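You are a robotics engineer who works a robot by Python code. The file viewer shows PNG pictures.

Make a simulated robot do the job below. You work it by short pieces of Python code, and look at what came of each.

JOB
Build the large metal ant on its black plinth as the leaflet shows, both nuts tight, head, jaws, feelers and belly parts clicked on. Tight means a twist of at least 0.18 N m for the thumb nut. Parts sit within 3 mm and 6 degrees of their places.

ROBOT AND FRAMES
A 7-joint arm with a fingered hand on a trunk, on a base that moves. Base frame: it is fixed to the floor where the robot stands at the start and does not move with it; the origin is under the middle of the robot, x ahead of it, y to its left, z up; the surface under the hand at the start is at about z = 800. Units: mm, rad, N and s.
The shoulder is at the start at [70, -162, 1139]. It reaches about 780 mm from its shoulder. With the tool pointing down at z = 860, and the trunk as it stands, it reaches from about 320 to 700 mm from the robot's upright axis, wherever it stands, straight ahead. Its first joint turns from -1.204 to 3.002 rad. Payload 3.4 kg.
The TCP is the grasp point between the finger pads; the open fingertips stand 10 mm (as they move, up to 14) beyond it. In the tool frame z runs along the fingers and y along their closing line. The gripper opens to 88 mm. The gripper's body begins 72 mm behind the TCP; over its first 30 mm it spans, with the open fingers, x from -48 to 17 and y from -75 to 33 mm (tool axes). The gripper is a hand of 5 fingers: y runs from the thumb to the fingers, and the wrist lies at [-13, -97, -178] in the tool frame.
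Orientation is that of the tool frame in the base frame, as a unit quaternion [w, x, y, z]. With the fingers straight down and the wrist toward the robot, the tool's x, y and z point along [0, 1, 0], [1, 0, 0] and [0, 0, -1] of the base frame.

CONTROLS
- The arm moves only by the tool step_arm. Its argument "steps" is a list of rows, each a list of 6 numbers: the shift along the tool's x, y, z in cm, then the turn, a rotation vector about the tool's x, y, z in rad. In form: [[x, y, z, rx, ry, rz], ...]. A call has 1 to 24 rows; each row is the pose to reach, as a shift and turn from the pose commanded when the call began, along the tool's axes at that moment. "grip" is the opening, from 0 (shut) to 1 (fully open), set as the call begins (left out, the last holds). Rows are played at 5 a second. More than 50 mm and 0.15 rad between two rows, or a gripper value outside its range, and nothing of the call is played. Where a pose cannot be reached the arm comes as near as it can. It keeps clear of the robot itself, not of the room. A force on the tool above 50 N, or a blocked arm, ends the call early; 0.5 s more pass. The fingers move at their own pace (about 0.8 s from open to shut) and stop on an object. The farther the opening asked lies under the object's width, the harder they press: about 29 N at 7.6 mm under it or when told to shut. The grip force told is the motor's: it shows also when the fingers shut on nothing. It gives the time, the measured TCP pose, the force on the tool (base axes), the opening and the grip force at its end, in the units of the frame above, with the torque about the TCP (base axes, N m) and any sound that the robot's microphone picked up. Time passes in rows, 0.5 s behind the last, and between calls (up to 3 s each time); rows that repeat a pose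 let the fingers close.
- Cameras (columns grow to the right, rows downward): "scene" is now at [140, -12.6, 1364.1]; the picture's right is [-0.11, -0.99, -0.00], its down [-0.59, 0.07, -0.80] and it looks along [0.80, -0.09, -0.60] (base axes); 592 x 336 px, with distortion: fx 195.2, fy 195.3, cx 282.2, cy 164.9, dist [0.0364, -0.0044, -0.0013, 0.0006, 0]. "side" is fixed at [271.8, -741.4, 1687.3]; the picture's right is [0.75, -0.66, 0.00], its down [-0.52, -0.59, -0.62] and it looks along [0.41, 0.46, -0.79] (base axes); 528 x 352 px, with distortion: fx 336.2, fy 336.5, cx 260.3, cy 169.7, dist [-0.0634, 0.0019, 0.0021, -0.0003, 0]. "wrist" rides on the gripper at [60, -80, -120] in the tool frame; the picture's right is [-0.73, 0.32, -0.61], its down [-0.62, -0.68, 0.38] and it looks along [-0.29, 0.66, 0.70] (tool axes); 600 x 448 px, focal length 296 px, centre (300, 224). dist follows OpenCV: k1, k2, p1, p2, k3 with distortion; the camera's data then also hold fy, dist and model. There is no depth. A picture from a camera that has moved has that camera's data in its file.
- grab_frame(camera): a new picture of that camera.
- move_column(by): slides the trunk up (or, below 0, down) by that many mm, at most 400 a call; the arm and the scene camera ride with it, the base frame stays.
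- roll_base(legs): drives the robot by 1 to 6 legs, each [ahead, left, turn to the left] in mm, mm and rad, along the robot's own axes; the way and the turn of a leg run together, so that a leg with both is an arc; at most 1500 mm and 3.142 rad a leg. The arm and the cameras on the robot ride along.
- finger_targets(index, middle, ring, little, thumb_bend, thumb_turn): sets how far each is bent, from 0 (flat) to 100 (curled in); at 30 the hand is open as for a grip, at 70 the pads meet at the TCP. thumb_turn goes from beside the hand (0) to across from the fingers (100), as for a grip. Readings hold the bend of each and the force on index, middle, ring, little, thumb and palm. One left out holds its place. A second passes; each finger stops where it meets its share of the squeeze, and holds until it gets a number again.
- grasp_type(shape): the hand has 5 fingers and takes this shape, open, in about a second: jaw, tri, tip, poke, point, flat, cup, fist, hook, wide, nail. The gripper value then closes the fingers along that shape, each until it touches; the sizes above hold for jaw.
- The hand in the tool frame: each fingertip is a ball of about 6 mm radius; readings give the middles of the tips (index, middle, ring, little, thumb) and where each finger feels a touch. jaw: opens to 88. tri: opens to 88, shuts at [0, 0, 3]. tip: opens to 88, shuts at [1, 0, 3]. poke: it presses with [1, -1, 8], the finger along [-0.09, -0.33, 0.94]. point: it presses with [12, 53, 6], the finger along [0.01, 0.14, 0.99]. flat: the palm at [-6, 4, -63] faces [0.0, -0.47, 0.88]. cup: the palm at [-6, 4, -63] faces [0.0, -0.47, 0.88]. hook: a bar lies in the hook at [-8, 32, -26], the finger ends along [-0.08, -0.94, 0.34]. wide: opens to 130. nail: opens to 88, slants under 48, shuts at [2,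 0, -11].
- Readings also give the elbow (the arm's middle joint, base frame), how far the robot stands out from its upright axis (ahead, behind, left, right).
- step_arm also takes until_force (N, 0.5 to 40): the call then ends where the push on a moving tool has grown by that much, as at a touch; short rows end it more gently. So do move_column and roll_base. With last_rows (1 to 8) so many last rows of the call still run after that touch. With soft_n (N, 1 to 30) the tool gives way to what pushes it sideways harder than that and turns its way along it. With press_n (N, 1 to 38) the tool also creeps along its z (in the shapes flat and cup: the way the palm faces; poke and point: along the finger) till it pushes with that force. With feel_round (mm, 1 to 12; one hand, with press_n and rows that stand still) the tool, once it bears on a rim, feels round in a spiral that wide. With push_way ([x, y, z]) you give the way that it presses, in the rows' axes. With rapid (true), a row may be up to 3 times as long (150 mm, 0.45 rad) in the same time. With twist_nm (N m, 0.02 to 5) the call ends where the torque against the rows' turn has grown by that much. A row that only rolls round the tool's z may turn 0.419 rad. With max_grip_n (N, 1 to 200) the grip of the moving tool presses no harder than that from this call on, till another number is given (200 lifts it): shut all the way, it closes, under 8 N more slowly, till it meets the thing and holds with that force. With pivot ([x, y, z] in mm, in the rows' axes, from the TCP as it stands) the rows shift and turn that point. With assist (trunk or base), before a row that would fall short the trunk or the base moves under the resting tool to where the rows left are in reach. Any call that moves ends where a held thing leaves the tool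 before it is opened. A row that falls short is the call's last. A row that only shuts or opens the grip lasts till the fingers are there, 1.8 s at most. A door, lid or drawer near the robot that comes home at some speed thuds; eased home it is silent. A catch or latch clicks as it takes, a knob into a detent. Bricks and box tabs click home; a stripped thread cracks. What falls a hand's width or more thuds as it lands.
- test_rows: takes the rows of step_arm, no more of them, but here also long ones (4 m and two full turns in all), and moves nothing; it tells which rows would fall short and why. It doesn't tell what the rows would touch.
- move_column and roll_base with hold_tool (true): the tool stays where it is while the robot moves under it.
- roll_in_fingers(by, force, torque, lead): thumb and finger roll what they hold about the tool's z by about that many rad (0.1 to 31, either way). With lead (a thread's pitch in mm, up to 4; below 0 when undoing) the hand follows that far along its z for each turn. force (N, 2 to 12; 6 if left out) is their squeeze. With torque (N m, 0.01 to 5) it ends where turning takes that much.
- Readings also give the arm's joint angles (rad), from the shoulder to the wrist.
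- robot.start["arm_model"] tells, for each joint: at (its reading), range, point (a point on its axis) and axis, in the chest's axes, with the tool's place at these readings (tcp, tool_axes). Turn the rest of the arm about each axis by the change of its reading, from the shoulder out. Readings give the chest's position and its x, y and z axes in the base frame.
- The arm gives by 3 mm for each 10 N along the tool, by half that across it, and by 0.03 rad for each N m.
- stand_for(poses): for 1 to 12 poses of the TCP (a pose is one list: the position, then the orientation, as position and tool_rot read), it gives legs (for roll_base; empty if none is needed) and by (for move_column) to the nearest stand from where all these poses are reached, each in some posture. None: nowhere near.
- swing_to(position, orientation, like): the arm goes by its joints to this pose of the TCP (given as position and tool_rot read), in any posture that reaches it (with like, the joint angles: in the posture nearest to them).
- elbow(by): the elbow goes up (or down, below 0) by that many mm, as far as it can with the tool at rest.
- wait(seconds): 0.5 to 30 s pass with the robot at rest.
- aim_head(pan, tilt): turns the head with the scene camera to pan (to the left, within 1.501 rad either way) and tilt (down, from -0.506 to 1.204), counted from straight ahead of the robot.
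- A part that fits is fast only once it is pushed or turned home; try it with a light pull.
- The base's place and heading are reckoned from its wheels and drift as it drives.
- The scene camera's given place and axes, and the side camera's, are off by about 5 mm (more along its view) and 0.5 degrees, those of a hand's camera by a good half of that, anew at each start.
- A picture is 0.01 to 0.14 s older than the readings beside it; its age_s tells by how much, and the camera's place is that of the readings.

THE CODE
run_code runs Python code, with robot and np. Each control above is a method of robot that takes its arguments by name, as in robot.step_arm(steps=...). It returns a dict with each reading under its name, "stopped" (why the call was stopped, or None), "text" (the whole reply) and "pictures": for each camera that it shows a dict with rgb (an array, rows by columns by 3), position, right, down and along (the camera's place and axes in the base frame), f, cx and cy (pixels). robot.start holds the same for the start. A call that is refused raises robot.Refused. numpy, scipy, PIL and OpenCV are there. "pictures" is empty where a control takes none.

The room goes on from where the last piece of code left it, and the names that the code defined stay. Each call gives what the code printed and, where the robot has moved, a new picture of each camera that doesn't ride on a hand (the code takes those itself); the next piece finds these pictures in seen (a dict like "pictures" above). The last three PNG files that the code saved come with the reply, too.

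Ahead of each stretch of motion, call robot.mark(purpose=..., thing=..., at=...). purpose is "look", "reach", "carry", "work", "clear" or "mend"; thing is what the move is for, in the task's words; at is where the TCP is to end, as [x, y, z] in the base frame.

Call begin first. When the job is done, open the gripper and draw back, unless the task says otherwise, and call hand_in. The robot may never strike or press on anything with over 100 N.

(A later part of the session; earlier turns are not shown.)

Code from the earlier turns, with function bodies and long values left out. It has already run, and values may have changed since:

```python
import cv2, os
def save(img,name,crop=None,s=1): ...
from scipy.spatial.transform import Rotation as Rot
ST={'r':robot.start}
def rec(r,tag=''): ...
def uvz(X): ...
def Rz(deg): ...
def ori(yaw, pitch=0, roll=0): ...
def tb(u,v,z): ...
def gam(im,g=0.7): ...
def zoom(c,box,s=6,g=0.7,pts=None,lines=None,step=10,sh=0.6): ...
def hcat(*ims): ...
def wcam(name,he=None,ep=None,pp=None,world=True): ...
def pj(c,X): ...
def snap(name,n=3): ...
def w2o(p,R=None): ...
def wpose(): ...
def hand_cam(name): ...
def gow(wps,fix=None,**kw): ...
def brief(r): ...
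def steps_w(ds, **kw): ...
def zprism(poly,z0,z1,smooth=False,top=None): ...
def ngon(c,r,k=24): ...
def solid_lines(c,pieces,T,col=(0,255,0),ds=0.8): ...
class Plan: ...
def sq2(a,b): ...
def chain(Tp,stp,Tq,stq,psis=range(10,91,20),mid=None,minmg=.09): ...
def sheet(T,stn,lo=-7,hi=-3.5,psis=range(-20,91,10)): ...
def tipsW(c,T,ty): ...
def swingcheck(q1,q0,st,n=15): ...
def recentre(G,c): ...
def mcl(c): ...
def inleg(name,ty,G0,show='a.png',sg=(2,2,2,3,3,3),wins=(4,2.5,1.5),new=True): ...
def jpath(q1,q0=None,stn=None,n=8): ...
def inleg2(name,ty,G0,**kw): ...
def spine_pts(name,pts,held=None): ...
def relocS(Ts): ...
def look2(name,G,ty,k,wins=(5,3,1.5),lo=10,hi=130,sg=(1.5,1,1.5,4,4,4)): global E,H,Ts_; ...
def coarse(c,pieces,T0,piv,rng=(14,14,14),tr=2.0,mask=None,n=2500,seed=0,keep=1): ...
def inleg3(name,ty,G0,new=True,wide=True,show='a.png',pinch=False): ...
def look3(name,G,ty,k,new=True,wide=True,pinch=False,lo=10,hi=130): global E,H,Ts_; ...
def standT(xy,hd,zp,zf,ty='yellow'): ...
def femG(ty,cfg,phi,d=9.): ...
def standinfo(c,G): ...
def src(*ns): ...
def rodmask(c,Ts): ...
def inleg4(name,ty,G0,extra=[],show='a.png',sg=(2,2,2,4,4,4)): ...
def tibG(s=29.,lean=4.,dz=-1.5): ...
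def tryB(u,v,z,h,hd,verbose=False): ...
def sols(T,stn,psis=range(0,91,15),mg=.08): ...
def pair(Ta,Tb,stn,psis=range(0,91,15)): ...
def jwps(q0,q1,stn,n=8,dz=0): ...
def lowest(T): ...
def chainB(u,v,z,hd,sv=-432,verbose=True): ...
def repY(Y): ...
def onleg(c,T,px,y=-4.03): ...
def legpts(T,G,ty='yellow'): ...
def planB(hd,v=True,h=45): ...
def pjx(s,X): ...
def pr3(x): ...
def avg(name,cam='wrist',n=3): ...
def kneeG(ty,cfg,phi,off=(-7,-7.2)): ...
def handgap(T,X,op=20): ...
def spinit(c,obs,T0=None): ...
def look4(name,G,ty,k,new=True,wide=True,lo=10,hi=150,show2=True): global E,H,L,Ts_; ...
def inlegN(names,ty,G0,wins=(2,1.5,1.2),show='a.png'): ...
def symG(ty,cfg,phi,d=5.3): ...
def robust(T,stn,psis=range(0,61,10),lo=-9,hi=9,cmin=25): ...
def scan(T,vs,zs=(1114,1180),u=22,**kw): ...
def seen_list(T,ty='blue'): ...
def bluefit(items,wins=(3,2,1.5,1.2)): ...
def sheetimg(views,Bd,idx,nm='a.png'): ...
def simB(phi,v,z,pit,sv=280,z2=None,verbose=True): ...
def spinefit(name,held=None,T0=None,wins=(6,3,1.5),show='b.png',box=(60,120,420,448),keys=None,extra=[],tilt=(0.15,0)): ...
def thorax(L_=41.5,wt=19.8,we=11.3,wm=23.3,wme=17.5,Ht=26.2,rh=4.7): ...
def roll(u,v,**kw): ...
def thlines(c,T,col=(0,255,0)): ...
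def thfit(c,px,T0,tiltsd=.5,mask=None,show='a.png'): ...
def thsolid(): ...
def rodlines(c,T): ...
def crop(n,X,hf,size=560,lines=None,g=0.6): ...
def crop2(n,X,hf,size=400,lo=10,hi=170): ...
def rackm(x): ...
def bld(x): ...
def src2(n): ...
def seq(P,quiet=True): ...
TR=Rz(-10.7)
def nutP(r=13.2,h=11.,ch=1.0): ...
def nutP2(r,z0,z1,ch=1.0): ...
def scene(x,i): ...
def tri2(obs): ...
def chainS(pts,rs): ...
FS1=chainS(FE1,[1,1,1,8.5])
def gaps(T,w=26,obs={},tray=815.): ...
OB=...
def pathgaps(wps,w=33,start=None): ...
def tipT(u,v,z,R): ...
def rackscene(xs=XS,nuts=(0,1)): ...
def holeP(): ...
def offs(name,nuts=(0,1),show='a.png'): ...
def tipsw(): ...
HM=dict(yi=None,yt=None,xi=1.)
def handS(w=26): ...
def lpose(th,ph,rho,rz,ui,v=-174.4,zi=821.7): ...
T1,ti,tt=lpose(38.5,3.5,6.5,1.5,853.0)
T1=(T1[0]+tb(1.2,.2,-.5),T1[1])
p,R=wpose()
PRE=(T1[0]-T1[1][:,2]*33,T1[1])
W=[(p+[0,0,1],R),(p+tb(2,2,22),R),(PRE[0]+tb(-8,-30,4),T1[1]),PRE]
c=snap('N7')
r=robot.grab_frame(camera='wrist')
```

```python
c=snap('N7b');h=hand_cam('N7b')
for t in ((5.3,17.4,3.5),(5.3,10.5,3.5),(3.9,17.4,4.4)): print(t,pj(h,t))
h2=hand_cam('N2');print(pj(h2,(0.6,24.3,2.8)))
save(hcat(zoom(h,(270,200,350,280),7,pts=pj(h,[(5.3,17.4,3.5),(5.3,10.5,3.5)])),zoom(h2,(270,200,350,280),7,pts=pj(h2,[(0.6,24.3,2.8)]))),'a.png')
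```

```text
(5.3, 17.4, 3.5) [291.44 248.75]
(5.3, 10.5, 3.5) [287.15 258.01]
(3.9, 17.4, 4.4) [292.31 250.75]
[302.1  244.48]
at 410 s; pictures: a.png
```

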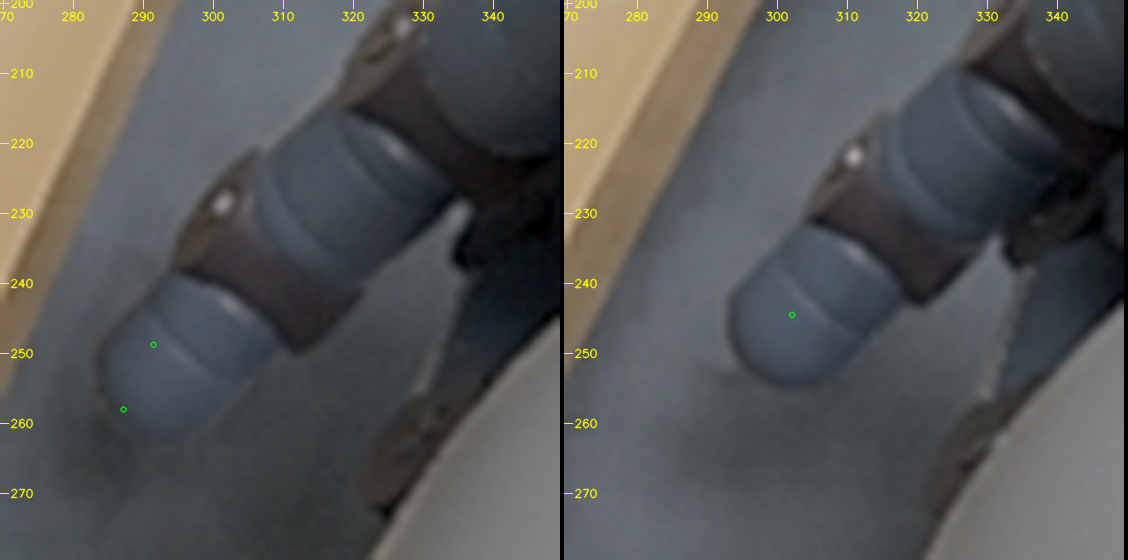

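```python
p,R=wpose();G_=T1[0]+tb(-0.3,-1.0,1.3);D=G_-p;print(uvz(D))
ds=[D*f+tb(-a,0,-a) for f,a in ((.2,.3),(.45,.7),(.68,.9),(.86,.6),(1,0))]
r=steps_w(ds,until_force=4);print(r['stopped'],tipsw(),r['fingertips'],r['bend'])
c=snap('N8');d=offs('N8',nuts=(0,))
```

```text
[ 19.15   1.29 -24.17]
t 411.7 F [-1.8, 0.0, -0.9] T [0.03, -0.04, -0.03] w 33.1 ff 0.8 [1.7, 0.1, 0.0, 0.1, 0.1, 0.0] q [0.143, 1.375, -0.454, 0.812, -2.368, 1.117, -0.482]
   > touch: [[12.0, 20.5, -15.9], -, -, -, -]
   moved [ 19.43  -1.01 -23.5 ] world [ 800.33 -341.55  822.8 ] [-101.33   -7.09   37.94] clear 63
None [[ 855.91 -197.76  821.99]
 [ 850.2  -149.31  824.26]] [[5.2, 10.7, 3.4], [-6.8, -2.9, -38.8], [-20.5, -5.6, -46.0], [-30.2, -7.0, -52.2], [-2.0, -37.6, 2.5]] [66.0, 93.0, 95.0, 96.0, 44.0, 100.0]
solidfit n [924] median 0.14 
  x [ 1.4   0.34 -1.26 -0.25  0.49 -0.25] 
  sd [0.06 0.08 0.13 0.07 0.14 0.03]
at 412 s; pictures: scene, side, a.png
```

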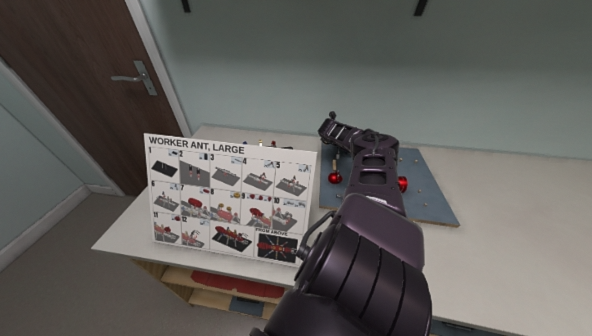

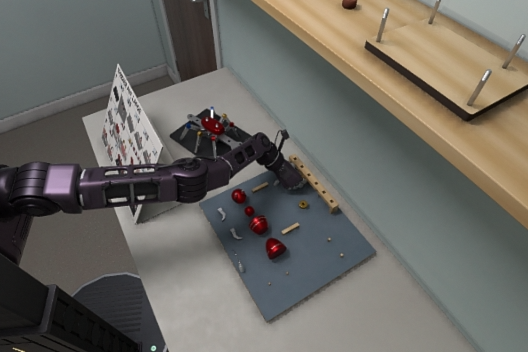

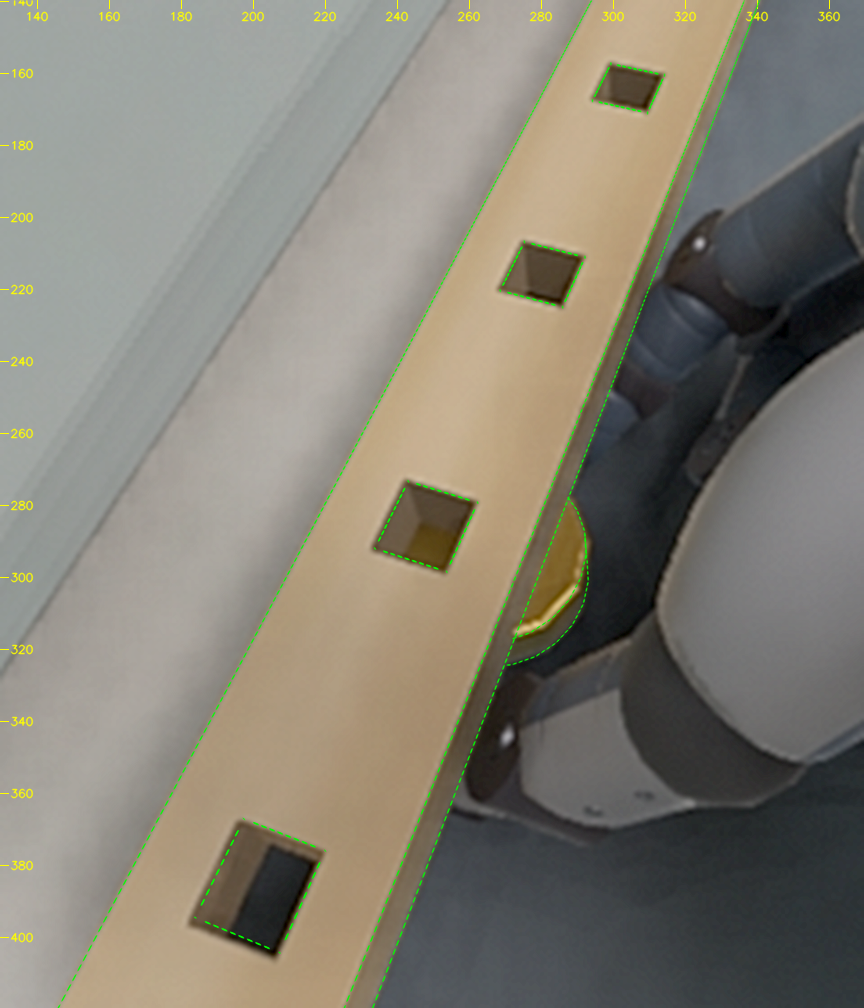

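```python
r=steps_w([tb(.3,-.4,-1.4)])
r=rec(robot.finger_targets(index=75,thumb_bend=53));brief(r);print(r['fingertips'],r['bend'],tipsw())
c=snap('N9');d=offs('N9',nuts=(0,))
```

```text
t 412.2 F [-1.9, 1.3, 0.9] T [0.0, -0.04, -0.05] w 34.0 ff 2.1 [4.9, 0.0, 0.0, 0.0, 0.1, 0.0] q [0.145, 1.374, -0.454, 0.808, -2.37, 1.115, -0.48]
   > touch: [[11.8, 21.3, -16.5], -, -, -, -]
   moved [-0.29 -0.21 -0.2 ] world [ 800.04 -341.76  822.6 ] [-101.44   -7.12   37.93] clear 63
t 413.5 F [-1.8, 0.3, 2.4] T [-0.02, -0.08, -0.03] w 22.8 ff 3.3 [6.3, 0.1, 0.0, 0.1, 0.2, 0.0] q [0.147, 1.372, -0.454, 0.806, -2.374, 1.115, -0.482]
   > mean force: [-1.49, 0.63, 2.04]
   > touch: [[1.5, 12.5, 10.1], -, -, -, -]
[[4.7, 10.7, 4.0], [-6.8, -2.9, -38.8], [-20.5, -5.6, -46.0], [-30.2, -7.0, -52.2], [-0.2, -25.8, 3.4]] [65.0, 93.0, 95.0, 96.0, 54.0, 100.0] [[ 855.85 -198.09  820.81]
 [ 852.08 -161.51  822.82]]
solidfit n [893] median 0.15 
  x [ 1.59  0.6  -1.48 -0.14  0.5  -0.31] 
  sd [0.08 0.09 0.13 0.07 0.16 0.03]
at 414 s; pictures: scene, side, a.png
```

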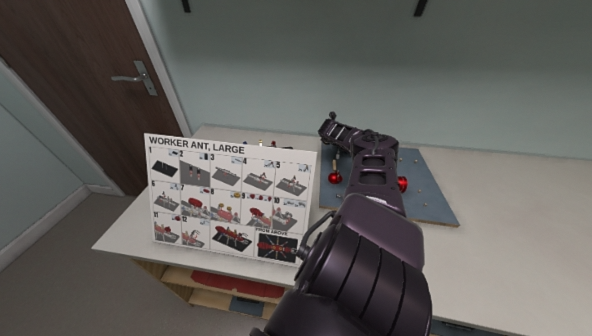

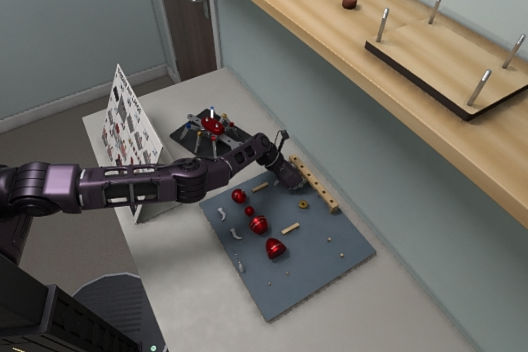

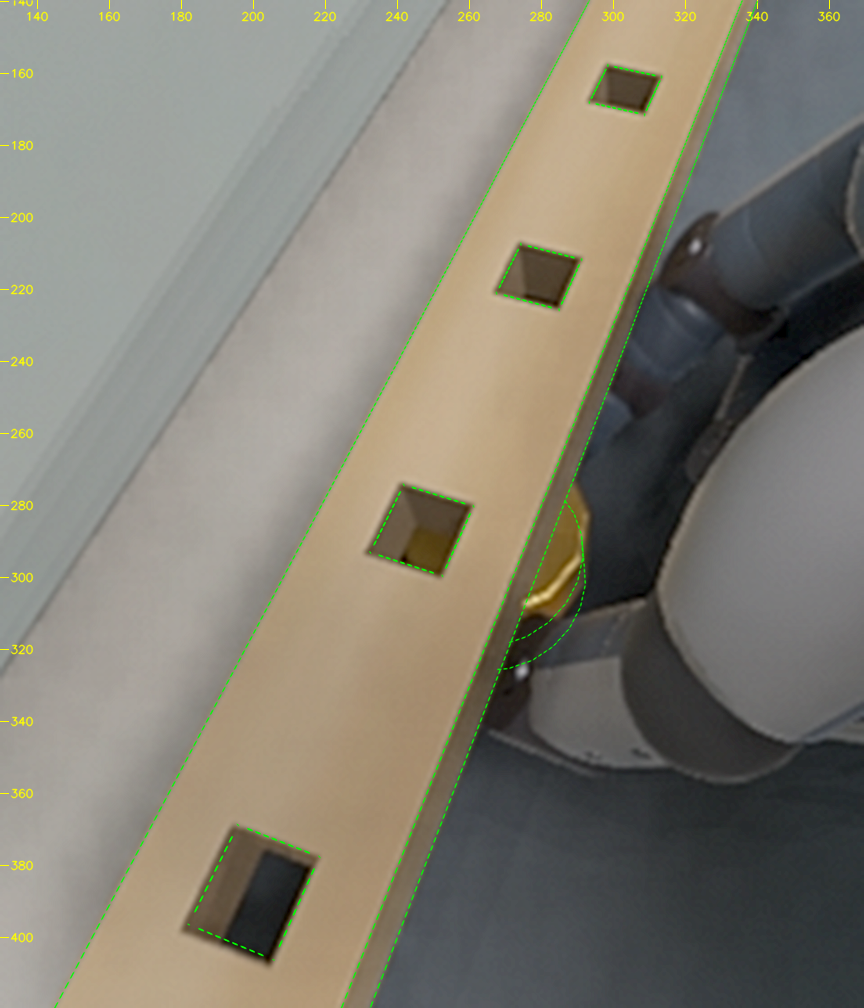

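```python
c=wcam('N9');piv=tb(855,-200,830);Rr=Rot.from_rotvec(np.radians(d[3:6])).as_matrix();TT=(piv-Rr@piv+tb(*d[:3]),Rr@TR)
ims=[]
for u_,v_ in ((857,-180.5),(858.5,-180.5)):
    L=solid_lines(c,[zprism(ngon((u_,v_),12.97,24),826.5,827.1,smooth=True)],TT)
    ims.append(zoom(c,(245,260,310,330),10,lines=L,step=10))
save(hcat(*ims),'a.png')
c=snap('N9b');save(cv2.resize(gam(c['rgb'],0.7),None,fx=2.2,fy=2.2,interpolation=cv2.INTER_CUBIC),'b.png')
```

```text
at 414 s; pictures: a.png, b.png
```

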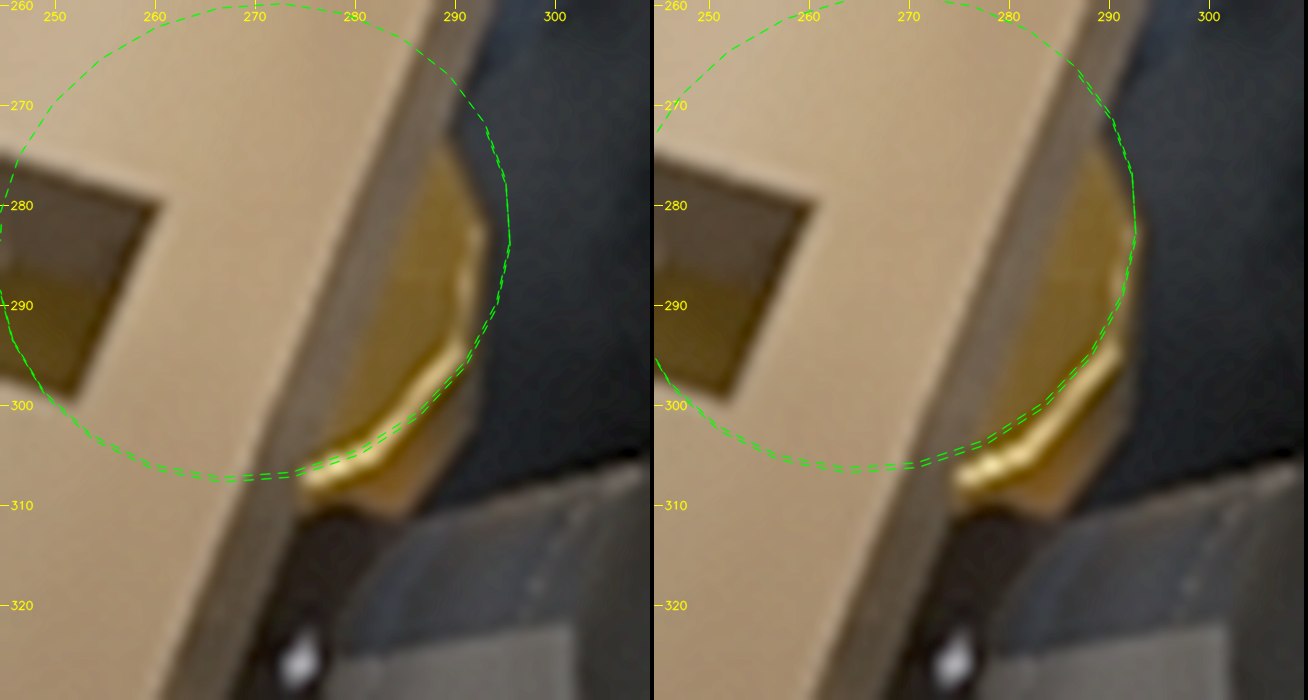

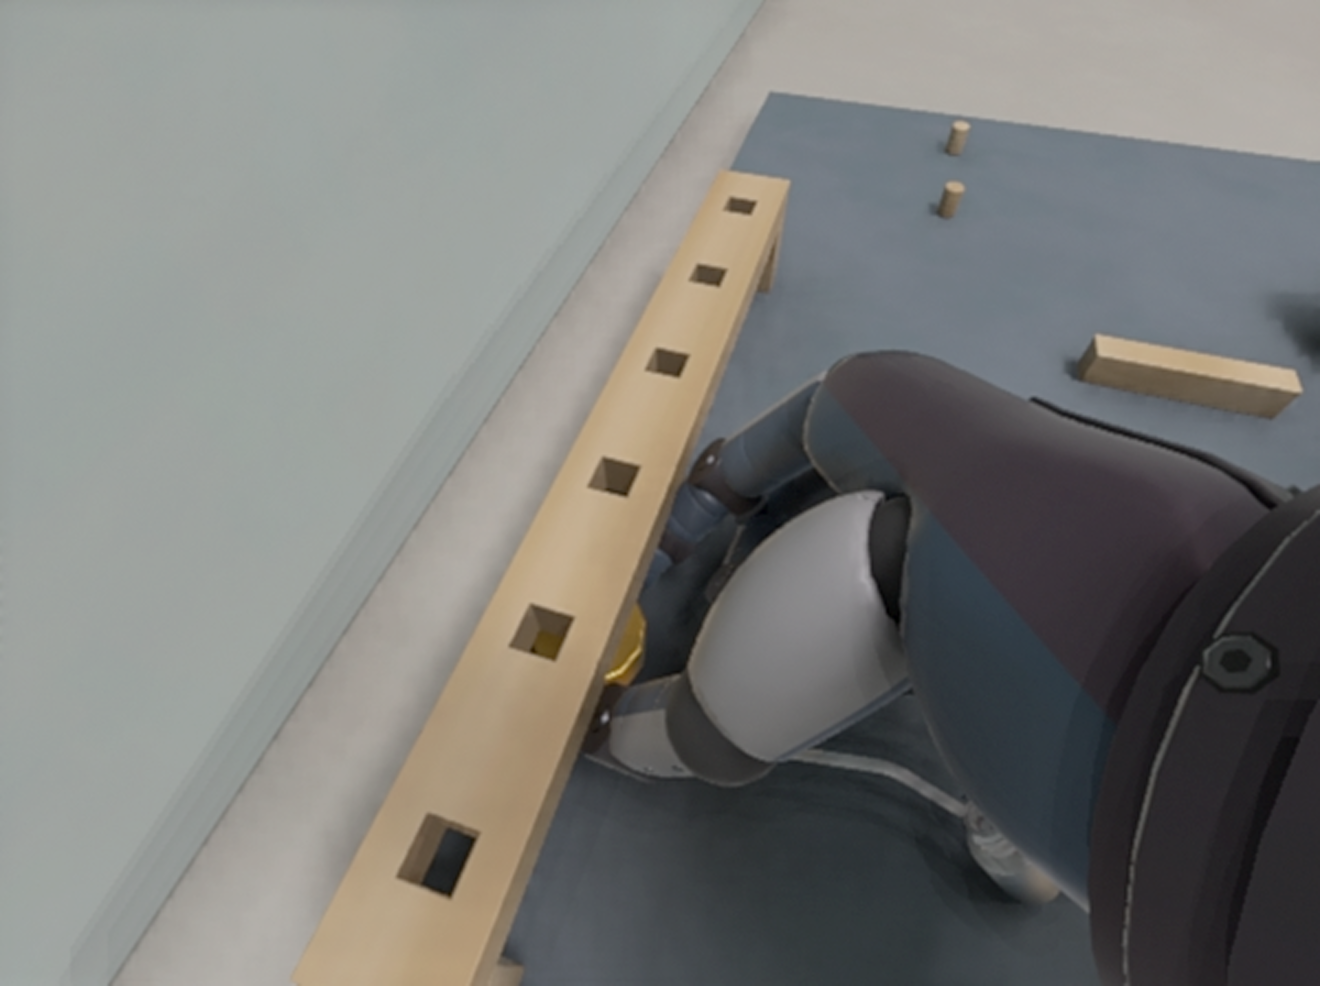

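```python
p,R=wpose();pi_=p+R@np.array([5,10.7,3.5]);Rr=Rz(-2.)
gow([(pi_+Rr@(p-pi_)+tb(-1.0,0.3,0.7),Rr@R)],fix=0,hold=1)
r=rec(robot.finger_targets(index=72,thumb_bend=56));brief(r);print(r['fingertips'],r['bend'],tipsw())
c=snap('N10');save(zoom(c,(230,220,340,350),7),'a.png')
```

```text
t 414.6 F [-1.4, -0.5, 1.7] T [-0.02, -0.07, 0.02] w 22.9 ff 3.3 [4.7, 0.0, 0.1, 0.0, 0.8, 0.0] q [0.201, 1.347, -0.459, 0.778, -2.41, 1.148, -0.482]
   > touch: [[2.2, 13.1, 9.8], -, -, -, [6.6, -32.6, -13.3]]
   world [ 800.52 -341.24  822.6 ] [-103.17   -7.05   38.27] err [ 0.8   0.08 -0.5 ] psi 81 clear 57
t 415.5 F [-1.8, 0.7, 0.6] T [-0.01, -0.07, 0.01] w 18.0 ff 3.1 [4.0, 0.0, 0.0, 0.0, 1.5, 0.0] q [0.201, 1.347, -0.457, 0.78, -2.409, 1.148, -0.482]
   > mean force: [-1.94, -0.54, 1.95]
   > touch: [[3.1, 9.7, 9.2], -, -, -, [2.2, -18.0, 3.9]]
[[6.0, 9.3, 4.2], [-6.8, -2.9, -38.8], [-20.5, -5.6, -46.0], [-30.2, -7.0, -52.2], [-0.1, -23.6, 2.4]] [66.0, 93.0, 95.0, 96.0, 56.0, 100.0] [[ 855.34 -196.29  822.07]
 [ 850.86 -163.12  823.77]]
at 416 s; pictures: scene, side, a.png
```

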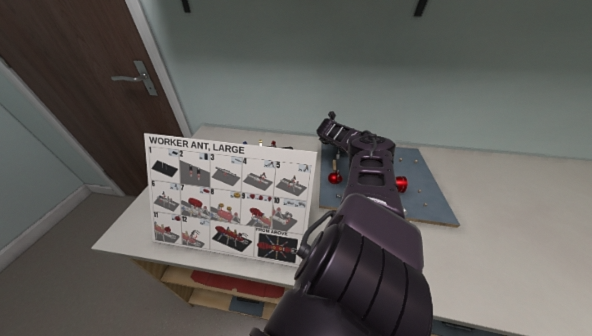

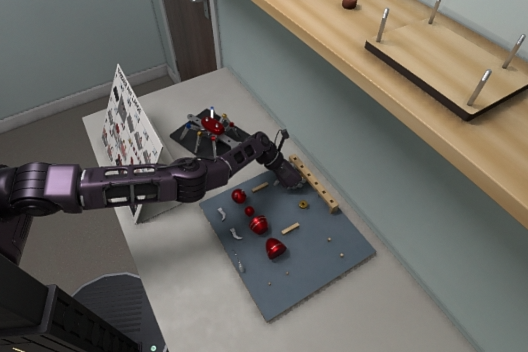

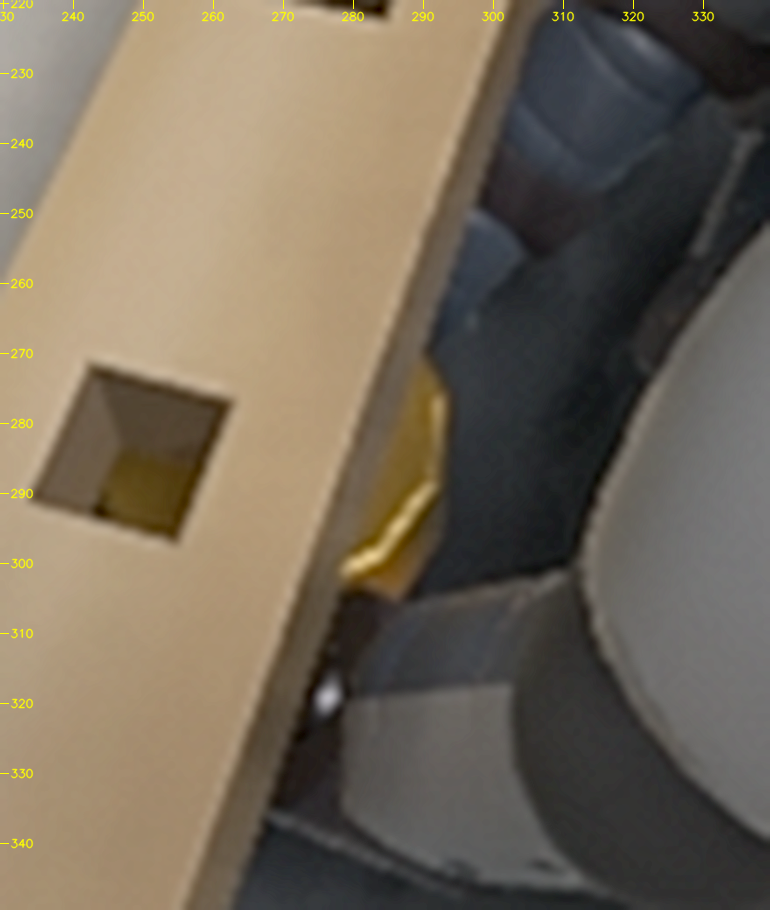

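```python
HM.update(yi=9.,yt=23.6,xi=5.5);p,R=wpose();o_=tb(1.5,.4,-1.3)
S_=[(-1.5,-1,.5),(-3.5,-4,1.2),(-5.5,-9,1.5),(-8,-17,1.5),(-12,-27,1.5)]
for s in [(0,0,0)]+S_+[(-25,-38,1.5),(-45,-42,1.5),(-60,-42,1.5)]: print(s,gaps((p-o_+tb(*s),R),30,OB))
robot.mark(purpose='carry',thing='second thumb nut, out from under the rack',at=[float(a) for a in w2o(p+tb(-60,-42,1))])
r=steps_w([tb(*s) for s in S_]);print(r['fingertips'],r['bend'],tipsw())
c=snap('N11');save(zoom(c,(200,200,360,370),5.5),'a.png')
```

```text
(0, 0, 0) {'tray': (np.float64(3.7), 'ring'), 'rack': (np.float64(-0.6), 'thumb'), 'feeler': (np.float64(8.5), 'little'), 'parts': (np.float64(86.6), 'wrist'), 'rails': (np.float64(41.9), 'edge')}
(-1.5, -1, 0.5) {'tray': (np.float64(4.2), 'ring'), 'rack': (np.float64(0.4), 'thumb'), 'feeler': (np.float64(8.3), 'thumb'), 'parts': (np.float64(85.8), 'wrist'), 'rails': (np.float64(42.0), 'edge')}
(-3.5, -4, 1.2) {'tray': (np.float64(4.9), 'ring'), 'rack': (np.float64(1.6), 'thumb'), 'feeler': (np.float64(6.2), 'thumb'), 'parts': (np.float64(84.6), 'wrist'), 'rails': (np.float64(42.7), 'edge')}
(-5.5, -9, 1.5) {'tray': (np.float64(5.2), 'ring'), 'rack': (np.float64(3.1), 'thumb'), 'feeler': (np.float64(4.5), 'thumb'), 'parts': (np.float64(83.2), 'wrist'), 'rails': (np.float64(44.0), 'edge')}
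(-8, -17, 1.5) {'tray': (np.float64(5.2), 'ring'), 'rack': (np.float64(5.1), 'index'), 'feeler': (np.float64(5.8), 'thumb'), 'parts': (np.float64(81.4), 'wrist'), 'rails': (np.float64(46.4), 'edge')}
(-12, -27, 1.5) {'tray': (np.float64(5.2), 'ring'), 'rack': (np.float64(8.3), 'index'), 'feeler': (np.float64(11.9), 'thumb'), 'parts': (np.float64(78.0), 'wrist'), 'rails': (np.float64(49.8), 'edge')}
(-25, -38, 1.5) {'tray': (np.float64(5.2), 'ring'), 'rack': (np.float64(18.6), 'index'), 'feeler': (np.float64(17.8), 'thumb'), 'parts': (np.float64(69.5), 'wrist'), 'rails': (np.float64(53.9), 'edge')}
(-45, -42, 1.5) {'tray': (np.float64(5.2), 'ring'), 'rack': (np.float64(36.1), 'index'), 'feeler': (np.float64(17.7), 'thumb'), 'parts': (np.float64(54.5), 'edge'), 'rails': (np.float64(55.8), 'edge')}
(-60, -42, 1.5) {'tray': (np.float64(5.2), 'ring'), 'rack': (np.float64(50.3), 'index'), 'feeler': (np.float64(17.9), 'thumb'), 'parts': (np.float64(40.2), 'edge'), 'rails': (np.float64(48.8), 'thumb')}
t 416.8 F [0.7, 0.0, -0.4] T [-0.05, -0.01, -0.01] w 15.5 ff 0.1 [0.1, 0.1, 0.1, 0.1, 0.0, 0.1] q [0.103, 1.393, -0.45, 0.833, -2.342, 1.131, -0.436]
   > stopped in row 5: the held thing left the tool; the commanded pose is now the measured one
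   moved [-4.12 -7.21  0.8 ] world [ 794.9  -348.19  823.6 ] [-103.12   -7.24   38.03] clear 66
[[5.6, 7.0, 4.7], [-6.8, -2.9, -38.8], [-20.5, -5.6, -46.0], [-30.2, -7.0, -52.2], [-0.1, -23.6, 2.4]] [68.0, 93.0, 95.0, 96.0, 57.0, 100.0] [[ 852.73 -201.76  822.47]
 [ 848.12 -170.97  824.64]]
at 417 s; pictures: scene, side, a.png
```

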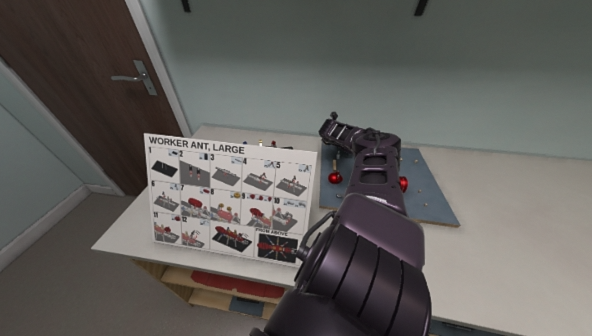

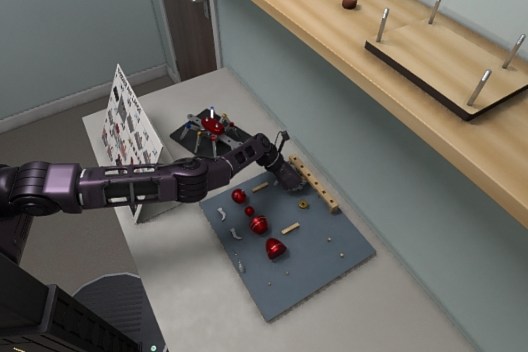

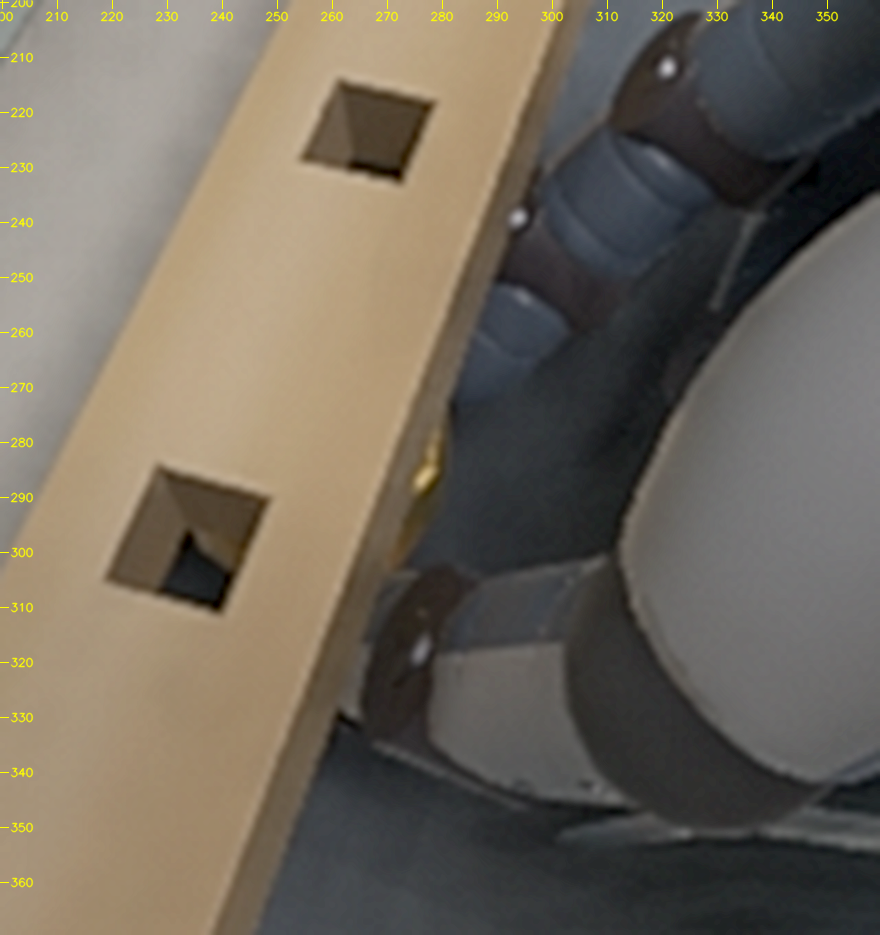

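```python
d=offs('N11',nuts=())
c=wcam('N11');Rr=Rot.from_rotvec(np.radians(d[3:6])).as_matrix();TT=(piv-Rr@piv+tb(*d[:3]),Rr@TR)
ims=[]
for u_,v_ in ((860,-186),(861.5,-186),(861,-189)):
    L=solid_lines(c,[zprism(ngon((u_,v_),12.97,24),817.6,827.1,smooth=True)],TT)
    ims.append(zoom(c,(225,255,290,320),7,lines=L,step=10,g=.6))
save(hcat(*ims),'a.png')
def onx(h,uv,x):
    d_=h['M']@np.array([(uv[0]-300)/296.3,(uv[1]-224)/296.3,1]);return (h['position']+d_*(x-h['position'][0])/d_[0]).round(1)
h=hand_cam('N5')
for l,uv,xs in (('mid PIP dot',(342.3,233),(-3,-1,1)),('idx PIP dot',(331.4,205.4),(10,12,14)),('idx DIP dot',(306.5,231.4),(7,9,11)),('mid DIP dot (N4)',(331.5,262),(-3,-1))): print(l,[onx(h,uv,x_) for x_ in xs])
save(hcat(zoom(hand_cam('N5'),(290,180,380,290),7,g=.45),zoom(hand_cam('N2'),(290,180,380,290),7,g=.45)),'b.png')
```

```text
solidfit n [901] median 0.15 
  x [ 1.27 -1.21 -0.44 -0.17  0.39 -0.17] 
  sd [0.08 0.06 0.12 0.07 0.17 0.03]
mid PIP dot [array([ -3. ,  21.2, -27.7]), array([ -1. ,  17.9, -30.7]), array([  1. ,  14.6, -33.7])]
idx PIP dot [array([ 10. ,  28.4, -30.2]), array([ 12. ,  24. , -33.9]), array([ 14. ,  19.5, -37.5])]
idx DIP dot [array([ 7. , 23.3, -9.1]), array([  9. ,  19.3, -13.4]), array([ 11. ,  15.3, -17.7])]
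mid DIP dot (N4) [array([ -3. ,   2.4, -26.6]), array([ -1. ,  -0.2, -29.7])]
at 417 s; pictures: a.png, b.png
```

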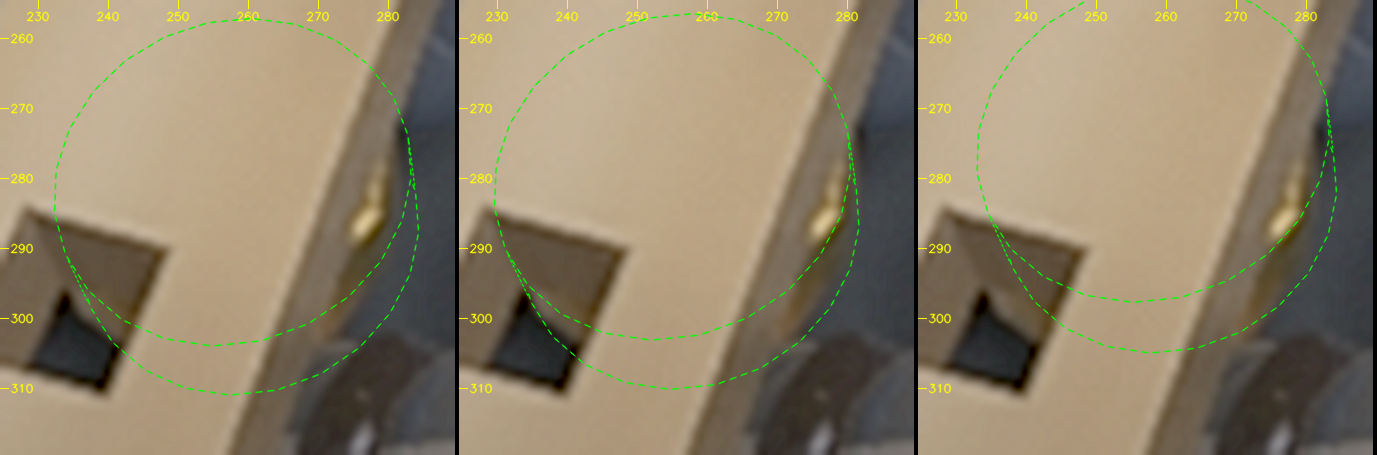

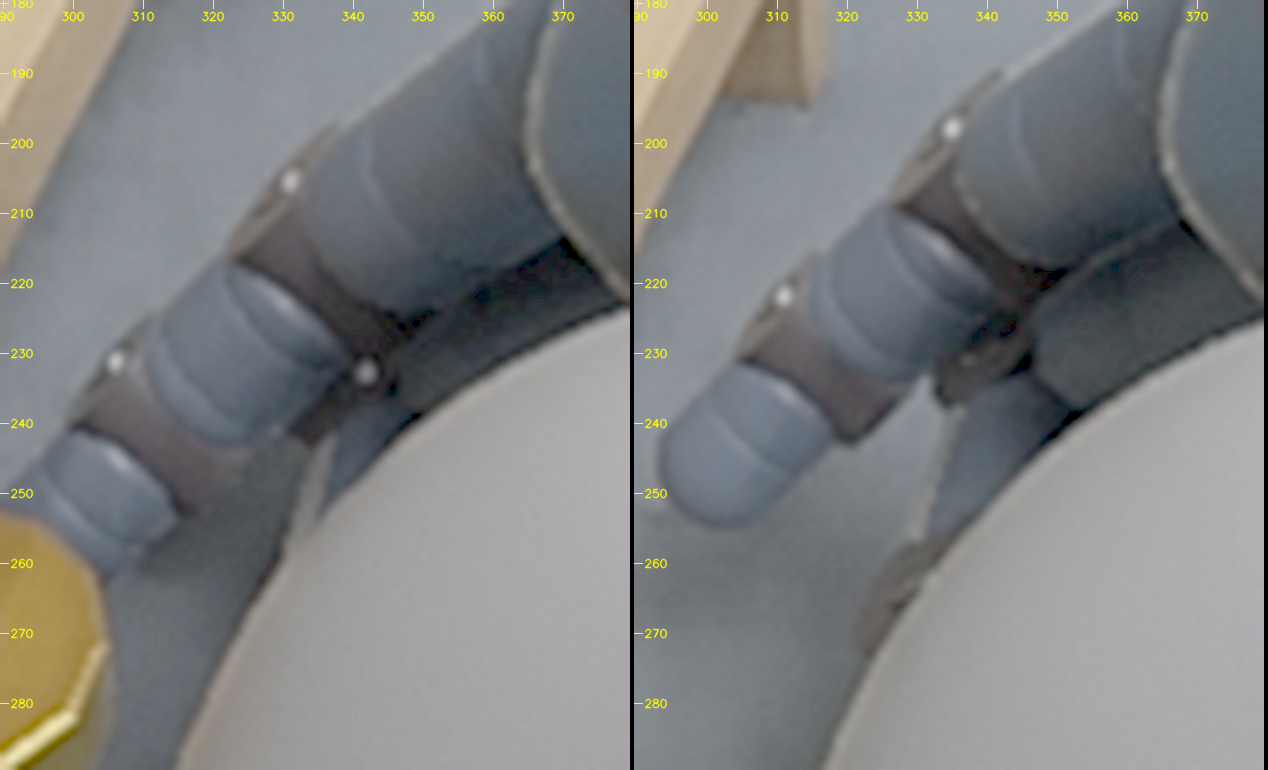

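```python
def handS(w=26):
    y=w/2+6.2;yi=HM['yi'] if HM['yi'] is not None else y;yt=HM['yt'] if HM['yt'] is not None else y;xi=HM['xi']
    ch=[[(xi,yi,3,6.2),(xi+(10-xi)*.1,yi*.6+13,-13,6.5),(xi+(10-xi)*.35,yi*.3+22,-32,7.2),(10,22,-62,9)],[(-6,22,-60,9),(-8,19,-29,7.4),(-8,1,-28,6.6),(-8,-3.4,-43,6.2)],
        [(-22,20,-62,9),(-22,16,-32,7.3),(-22,-2,-32,6.6),(-21,-5,-50,6.2)],[(-38,17,-67,9),(-35,11,-43,6.8),(-32,-4,-42,6.3),(-30,-5,-56,6)],
        [(0,-yt,3,7.5),(0,-yt*.8-13,-16,7.6),(1,-yt*.4-32,-45,10),(3,-35,-72,16)],[(-37,12,-72,11),(-36,-45,-102,13)],[(5,20,-66,13),(-3,-45,-98,20)],[(-15,-45,-110,30),(-13,-97,-178,45)],[(60,-80,-120,18),(40,-85,-150,20)]]
    S=[];lab=[]
    for k,c_ in enumerate(ch):
        c_=np.array(c_,float)
        for a,b in zip(c_[:-1],c_[1:]):
            for t in np.linspace(0,1,7): S.append(a+(b-a)*t);lab.append(['index','middle','ring','little','thumb','edge','palm','wrist','cam'][k])
    return np.array(S),lab
HM.update(yi=23.1,yt=23.1,xi=1.);c=wcam('N3');print('calib N3',gaps((c['tp']-tb(1.4,.2,-.66),c['tR']),21))
HM.update(yi=10.7,yt=37.6,xi=5.2);c=wcam('N8');print('calib N8',gaps((c['tp']-tb(1.4,.3,-1.26),c['tR']),21))
HM.update(yi=10.7,yt=25.8,xi=5.2);c=wcam('N9');print('calib N9',gaps((c['tp']-tb(1.6,.6,-1.48),c['tR']),21),uvz(c['tp']+c['tR']@[5.2,10.7,3.4]-tb(1.6,.6,-1.48)))
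NP=np.array([861.3,-187.3])
for mode,hm,rhos in (('tip',dict(yi=17.3,yt=17.3,xi=1.),(0,)),('asym',dict(yi=8.,yt=26.5,xi=5.2),(5,8))):
 HM.update(hm)
 for th in (45,48,50.5):
  for ph in (0,3,6):
    for rho in rhos:
      for rz in (0,3):
        for ui in np.arange(861,845,-.25):
            T,ti,tt=lpose(th,ph,rho,rz,ui,v=NP[1],zi=821.9);g=gaps(T,30,{'feeler':FS1})
            if g['rack'][0]>=-0.5: break
        ex=min(gaps((T[0]+tb(0,-d_,0),T[1]),30,{'feeler':FS1})['feeler'] for d_ in range(0,45,4))
        cl=(tt-ti)[:2];cl/=np.linalg.norm(cl);e=NP-ti[:2];off=abs(cl[0]*e[1]-cl[1]*e[0])
        if off<7 and g['tray'][0]>-0.5 and max(ti[2],tt[2])<825 and g['feeler'][0]>0: print(mode,th,ph,rho,rz,ui,'off',off.round(1),ti[2].round(1),tt[2].round(1),g['feeler'][0],g['feeler'][1],'exit',ex[0],ex[1],'tray',*g['tray'],g['rack'][1])
```

```text
calib N3 {'tray': (np.float64(6.3), 'thumb'), 'rack': (np.float64(-0.7), 'index')}
calib N8 {'tray': (np.float64(8.1), 'index'), 'rack': (np.float64(-1.5), 'thumb')}
calib N9 {'tray': (np.float64(7.9), 'index'), 'rack': (np.float64(-1.0), 'index')} [ 854.27 -198.79  823.06]
tip 48 0 0 0 855.0 off 6.3 823.5 823.2 2.4 edge exit 2.4 edge tray 5.7 little index
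tip 48 3 0 0 855.5 off 5.8 822.3 823.2 4.5 thumb exit 2.6 thumb tray 4.7 little index
tip 48 6 0 0 855.0 off 6.3 821.9 824.0 3.5 thumb exit 2.6 thumb tray 4.4 little index
tip 50.5 0 0 0 856.25 off 5.0 823.5 823.2 0.1 edge exit 0.1 edge tray 3.2 little index
tip 50.5 0 0 3 855.0 off 6.3 823.5 823.2 2.4 thumb exit -0.2 thumb tray 3.2 little index
tip 50.5 3 0 0 856.5 off 4.8 822.4 823.2 2.7 edge exit 1.6 thumb tray 2.2 little index
tip 50.5 3 0 3 855.0 off 6.3 822.4 823.2 1.0 thumb exit -0.4 thumb tray 2.2 little index
tip 50.5 6 0 0 856.0 off 5.3 821.9 823.9 2.3 thumb exit 1.3 thumb tray 1.8 little index
tip 50.5 6 0 3 854.75 off 6.5 821.9 823.9 0.2 thumb exit -0.2 thumb tray 1.8 little index
asym 45 0 5 0 854.75 off 6.5 824.3 823.2 6.2 thumb exit 5.4 thumb tray 6.5 little index
asym 45 0 8 3 855.5 off 5.8 823.0 823.2 6.4 thumb exit 6.0 thumb tray 5.3 little thumb
asym 45 3 5 0 855.25 off 6.0 823.0 823.2 5.6 thumb exit 5.3 thumb tray 5.2 little index
asym 45 3 8 0 854.75 off 6.5 821.9 823.4 6.5 thumb exit 6.3 thumb tray 4.2 little thumb
asym 45 3 8 3 856.0 off 5.3 821.9 823.4 6.2 thumb exit 6.2 thumb tray 4.2 little index
asym 45 6 5 0 855.5 off 5.8 821.9 823.4 5.3 thumb exit 5.3 thumb tray 4.0 little index
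asym 45 6 8 3 855.25 off 6.0 821.9 824.7 6.3 thumb exit 6.3 thumb tray 4.1 ring index
asym 48 0 5 0 856.0 off 5.3 824.4 823.2 4.8 edge exit 4.4 thumb tray 3.4 little index
asym 48 0 5 3 854.5 off 6.8 824.4 823.2 2.7 thumb exit 2.2 thumb tray 3.4 little index
asym 48 0 8 0 855.5 off 5.8 823.0 823.2 3.7 edge exit 3.7 edge tray 2.1 little thumb
asym 48 0 8 3 856.75 off 4.5 823.0 823.2 5.3 thumb exit 4.9 thumb tray 2.1 little thumb
asym 48 3 5 0 856.5 off 4.8 823.2 823.2 4.5 thumb exit 4.2 thumb tray 2.2 little index
asym 48 3 5 3 854.75 off 6.5 823.2 823.2 2.2 thumb exit 2.2 thumb tray 2.2 little index
asym 48 3 8 0 856.25 off 5.0 821.9 823.3 5.4 thumb exit 5.2 thumb tray 1.0 little thumb
asym 48 3 8 3 857.5 off 3.8 821.9 823.3 5.1 thumb exit 5.1 thumb tray 1.0 little thumb
asym 48 6 5 0 857.0 off 4.3 822.0 823.2 4.1 thumb exit 4.1 thumb tray 0.9 little index
asym 48 6 5 3 855.25 off 6.0 822.0 823.2 2.1 thumb exit 2.1 thumb tray 0.9 little index
asym 48 6 8 0 855.75 off 5.5 821.9 824.5 5.3 thumb exit 5.3 thumb tray 1.0 little thumb
asym 48 6 8 3 856.75 off 4.5 821.9 824.5 5.1 thumb exit 5.1 thumb tray 1.0 little index
asym 50.5 0 5 0 857.25 off 4.0 824.5 823.2 2.9 edge exit 2.9 edge tray 0.8 little index
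asym 50.5 0 5 3 855.75 off 5.5 824.5 823.2 1.9 thumb exit 1.4 thumb tray 0.8 little index
asym 50.5 3 5 0 857.5 off 3.8 823.3 823.2 3.5 thumb exit 3.2 thumb tray -0.4 little index
asym 50.5 3 5 3 856.0 off 5.2 823.3 823.2 1.2 thumb exit 1.2 thumb tray -0.4 little index
at 417 s; pictures: none, as the robot has not moved
```

```python
robot.mark(purpose='mend',thing='second thumb nut, new pinch',at=[float(a) for a in w2o(tb(853,-198,824))])
r=rec(robot.finger_targets(index=67,thumb_bend=46));brief(r);print(r['fingertips'],r['bend'],tipsw())
HM.update(yi=8.5,yt=33,xi=5.2)
T2,ti,tt=lpose(48,3,8,3,856.3,v=-185.9,zi=822.6);print(ti,tt,gaps(T2,30,OB))
o_=tb(1.4,-0.4,-0.9);T2=(T2[0]+o_,T2[1]);p,R=wpose()
MID=(T2[0]+tb(-4.5,0,1.2),T2[1]);print(gaps((MID[0]-o_,MID[1]),30,OB),uvz(MID[0]-p));Plan().go([MID]).go([T2])
gow([MID],fix=0,w=0.06,until_force=4)
c=snap('N12');d=offs('N12',nuts=());print(tipsw(),ST['r']['fingertips']);save(cv2.resize(gam(c['rgb'],0.7),None,fx=2.2,fy=2.2,interpolation=cv2.INTER_CUBIC),'b.png')
```

```text
t 417.8 F [-0.1, 0.6, -0.2] T [-0.02, 0.0, 0.0] w 28.3 ff 0.0 [0.0, 0.0, 0.0, 0.0, 0.1, 0.0] q [0.103, 1.393, -0.45, 0.833, -2.342, 1.131, -0.436]
   > mean force: [0.34, -0.21, 0.07]
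[[5.1, 10.6, 3.5], [-6.8, -2.9, -38.8], [-20.5, -5.6, -46.0], [-30.2, -7.0, -52.2], [-2.0, -33.6, 3.5]] [66.0, 93.0, 95.0, 96.0, 47.0, 100.0] [[ 851.23 -205.82  822.68]
 [ 847.55 -161.22  823.82]]
[ 858.15 -206.68  822.6 ] [ 854.45 -165.12  824.95] {'tray': (np.float64(1.8), 'little'), 'rack': (np.float64(-0.8), 'thumb'), 'feeler': (np.float64(5.5), 'thumb'), 'parts': (np.float64(61.1), 'wrist'), 'rails': (np.float64(31.8), 'edge')}
{'tray': (np.float64(3.0), 'little'), 'rack': (np.float64(1.5), 'thumb'), 'feeler': (np.float64(3.4), 'thumb'), 'parts': (np.float64(59.3), 'wrist'), 'rails': (np.float64(31.4), 'edge')} [ 3.78 -3.43 -1.32]
go       ok clr  67 mg 0.29 |q6| 1.00 [-0.04  1.42 -0.48  0.92 -2.43  1.   -0.15] psi 65 clr 75 [ 849. -198.  822.] [-100.   -8.   48.]
go       ok clr  71 mg 0.41 |q6| 1.00 [ 0.01  1.39 -0.47  0.87 -2.46  1.   -0.2 ] psi 69 clr 71 [ 854. -198.  821.] [-100.   -8.   48.]
t 419.4 F [-0.2, 1.0, 3.9] T [0.0, 0.15, -0.03] w 28.3 ff 1.6 [0.0, 0.1, 0.0, 3.7, 0.1, 0.0] q [-0.079, 1.456, -0.482, 0.949, -2.368, 1.011, -0.157]
   > touch: [-, -, -, [-42.3, 13.5, -34.1], -]
   > stopped in row 5: the force on the tool changed by as much as was asked; the commanded pose now lies on the row's line, as far along as the tool got
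   world [ 795.78 -351.27  823.1 ] [-100.86   -7.86   45.97] err [-1.87  1.45  0.82] psi 63 clear 77
solidfit n [931] median 0.12 
  x [ 0.43  0.41 -0.49 -0.01  0.28 -0.14] 
  sd [0.09 0.06 0.11 0.07 0.16 0.04]
[[ 853.19 -208.1   822.87]
 [ 848.38 -163.6   823.86]] [[5.1, 10.6, 3.5], [-6.8, -2.9, -38.8], [-20.5, -5.6, -46.0], [-30.2, -7.0, -52.2], [-2.0, -33.6, 3.5]]
at 419 s; pictures: scene, side, a.png, b.png
```

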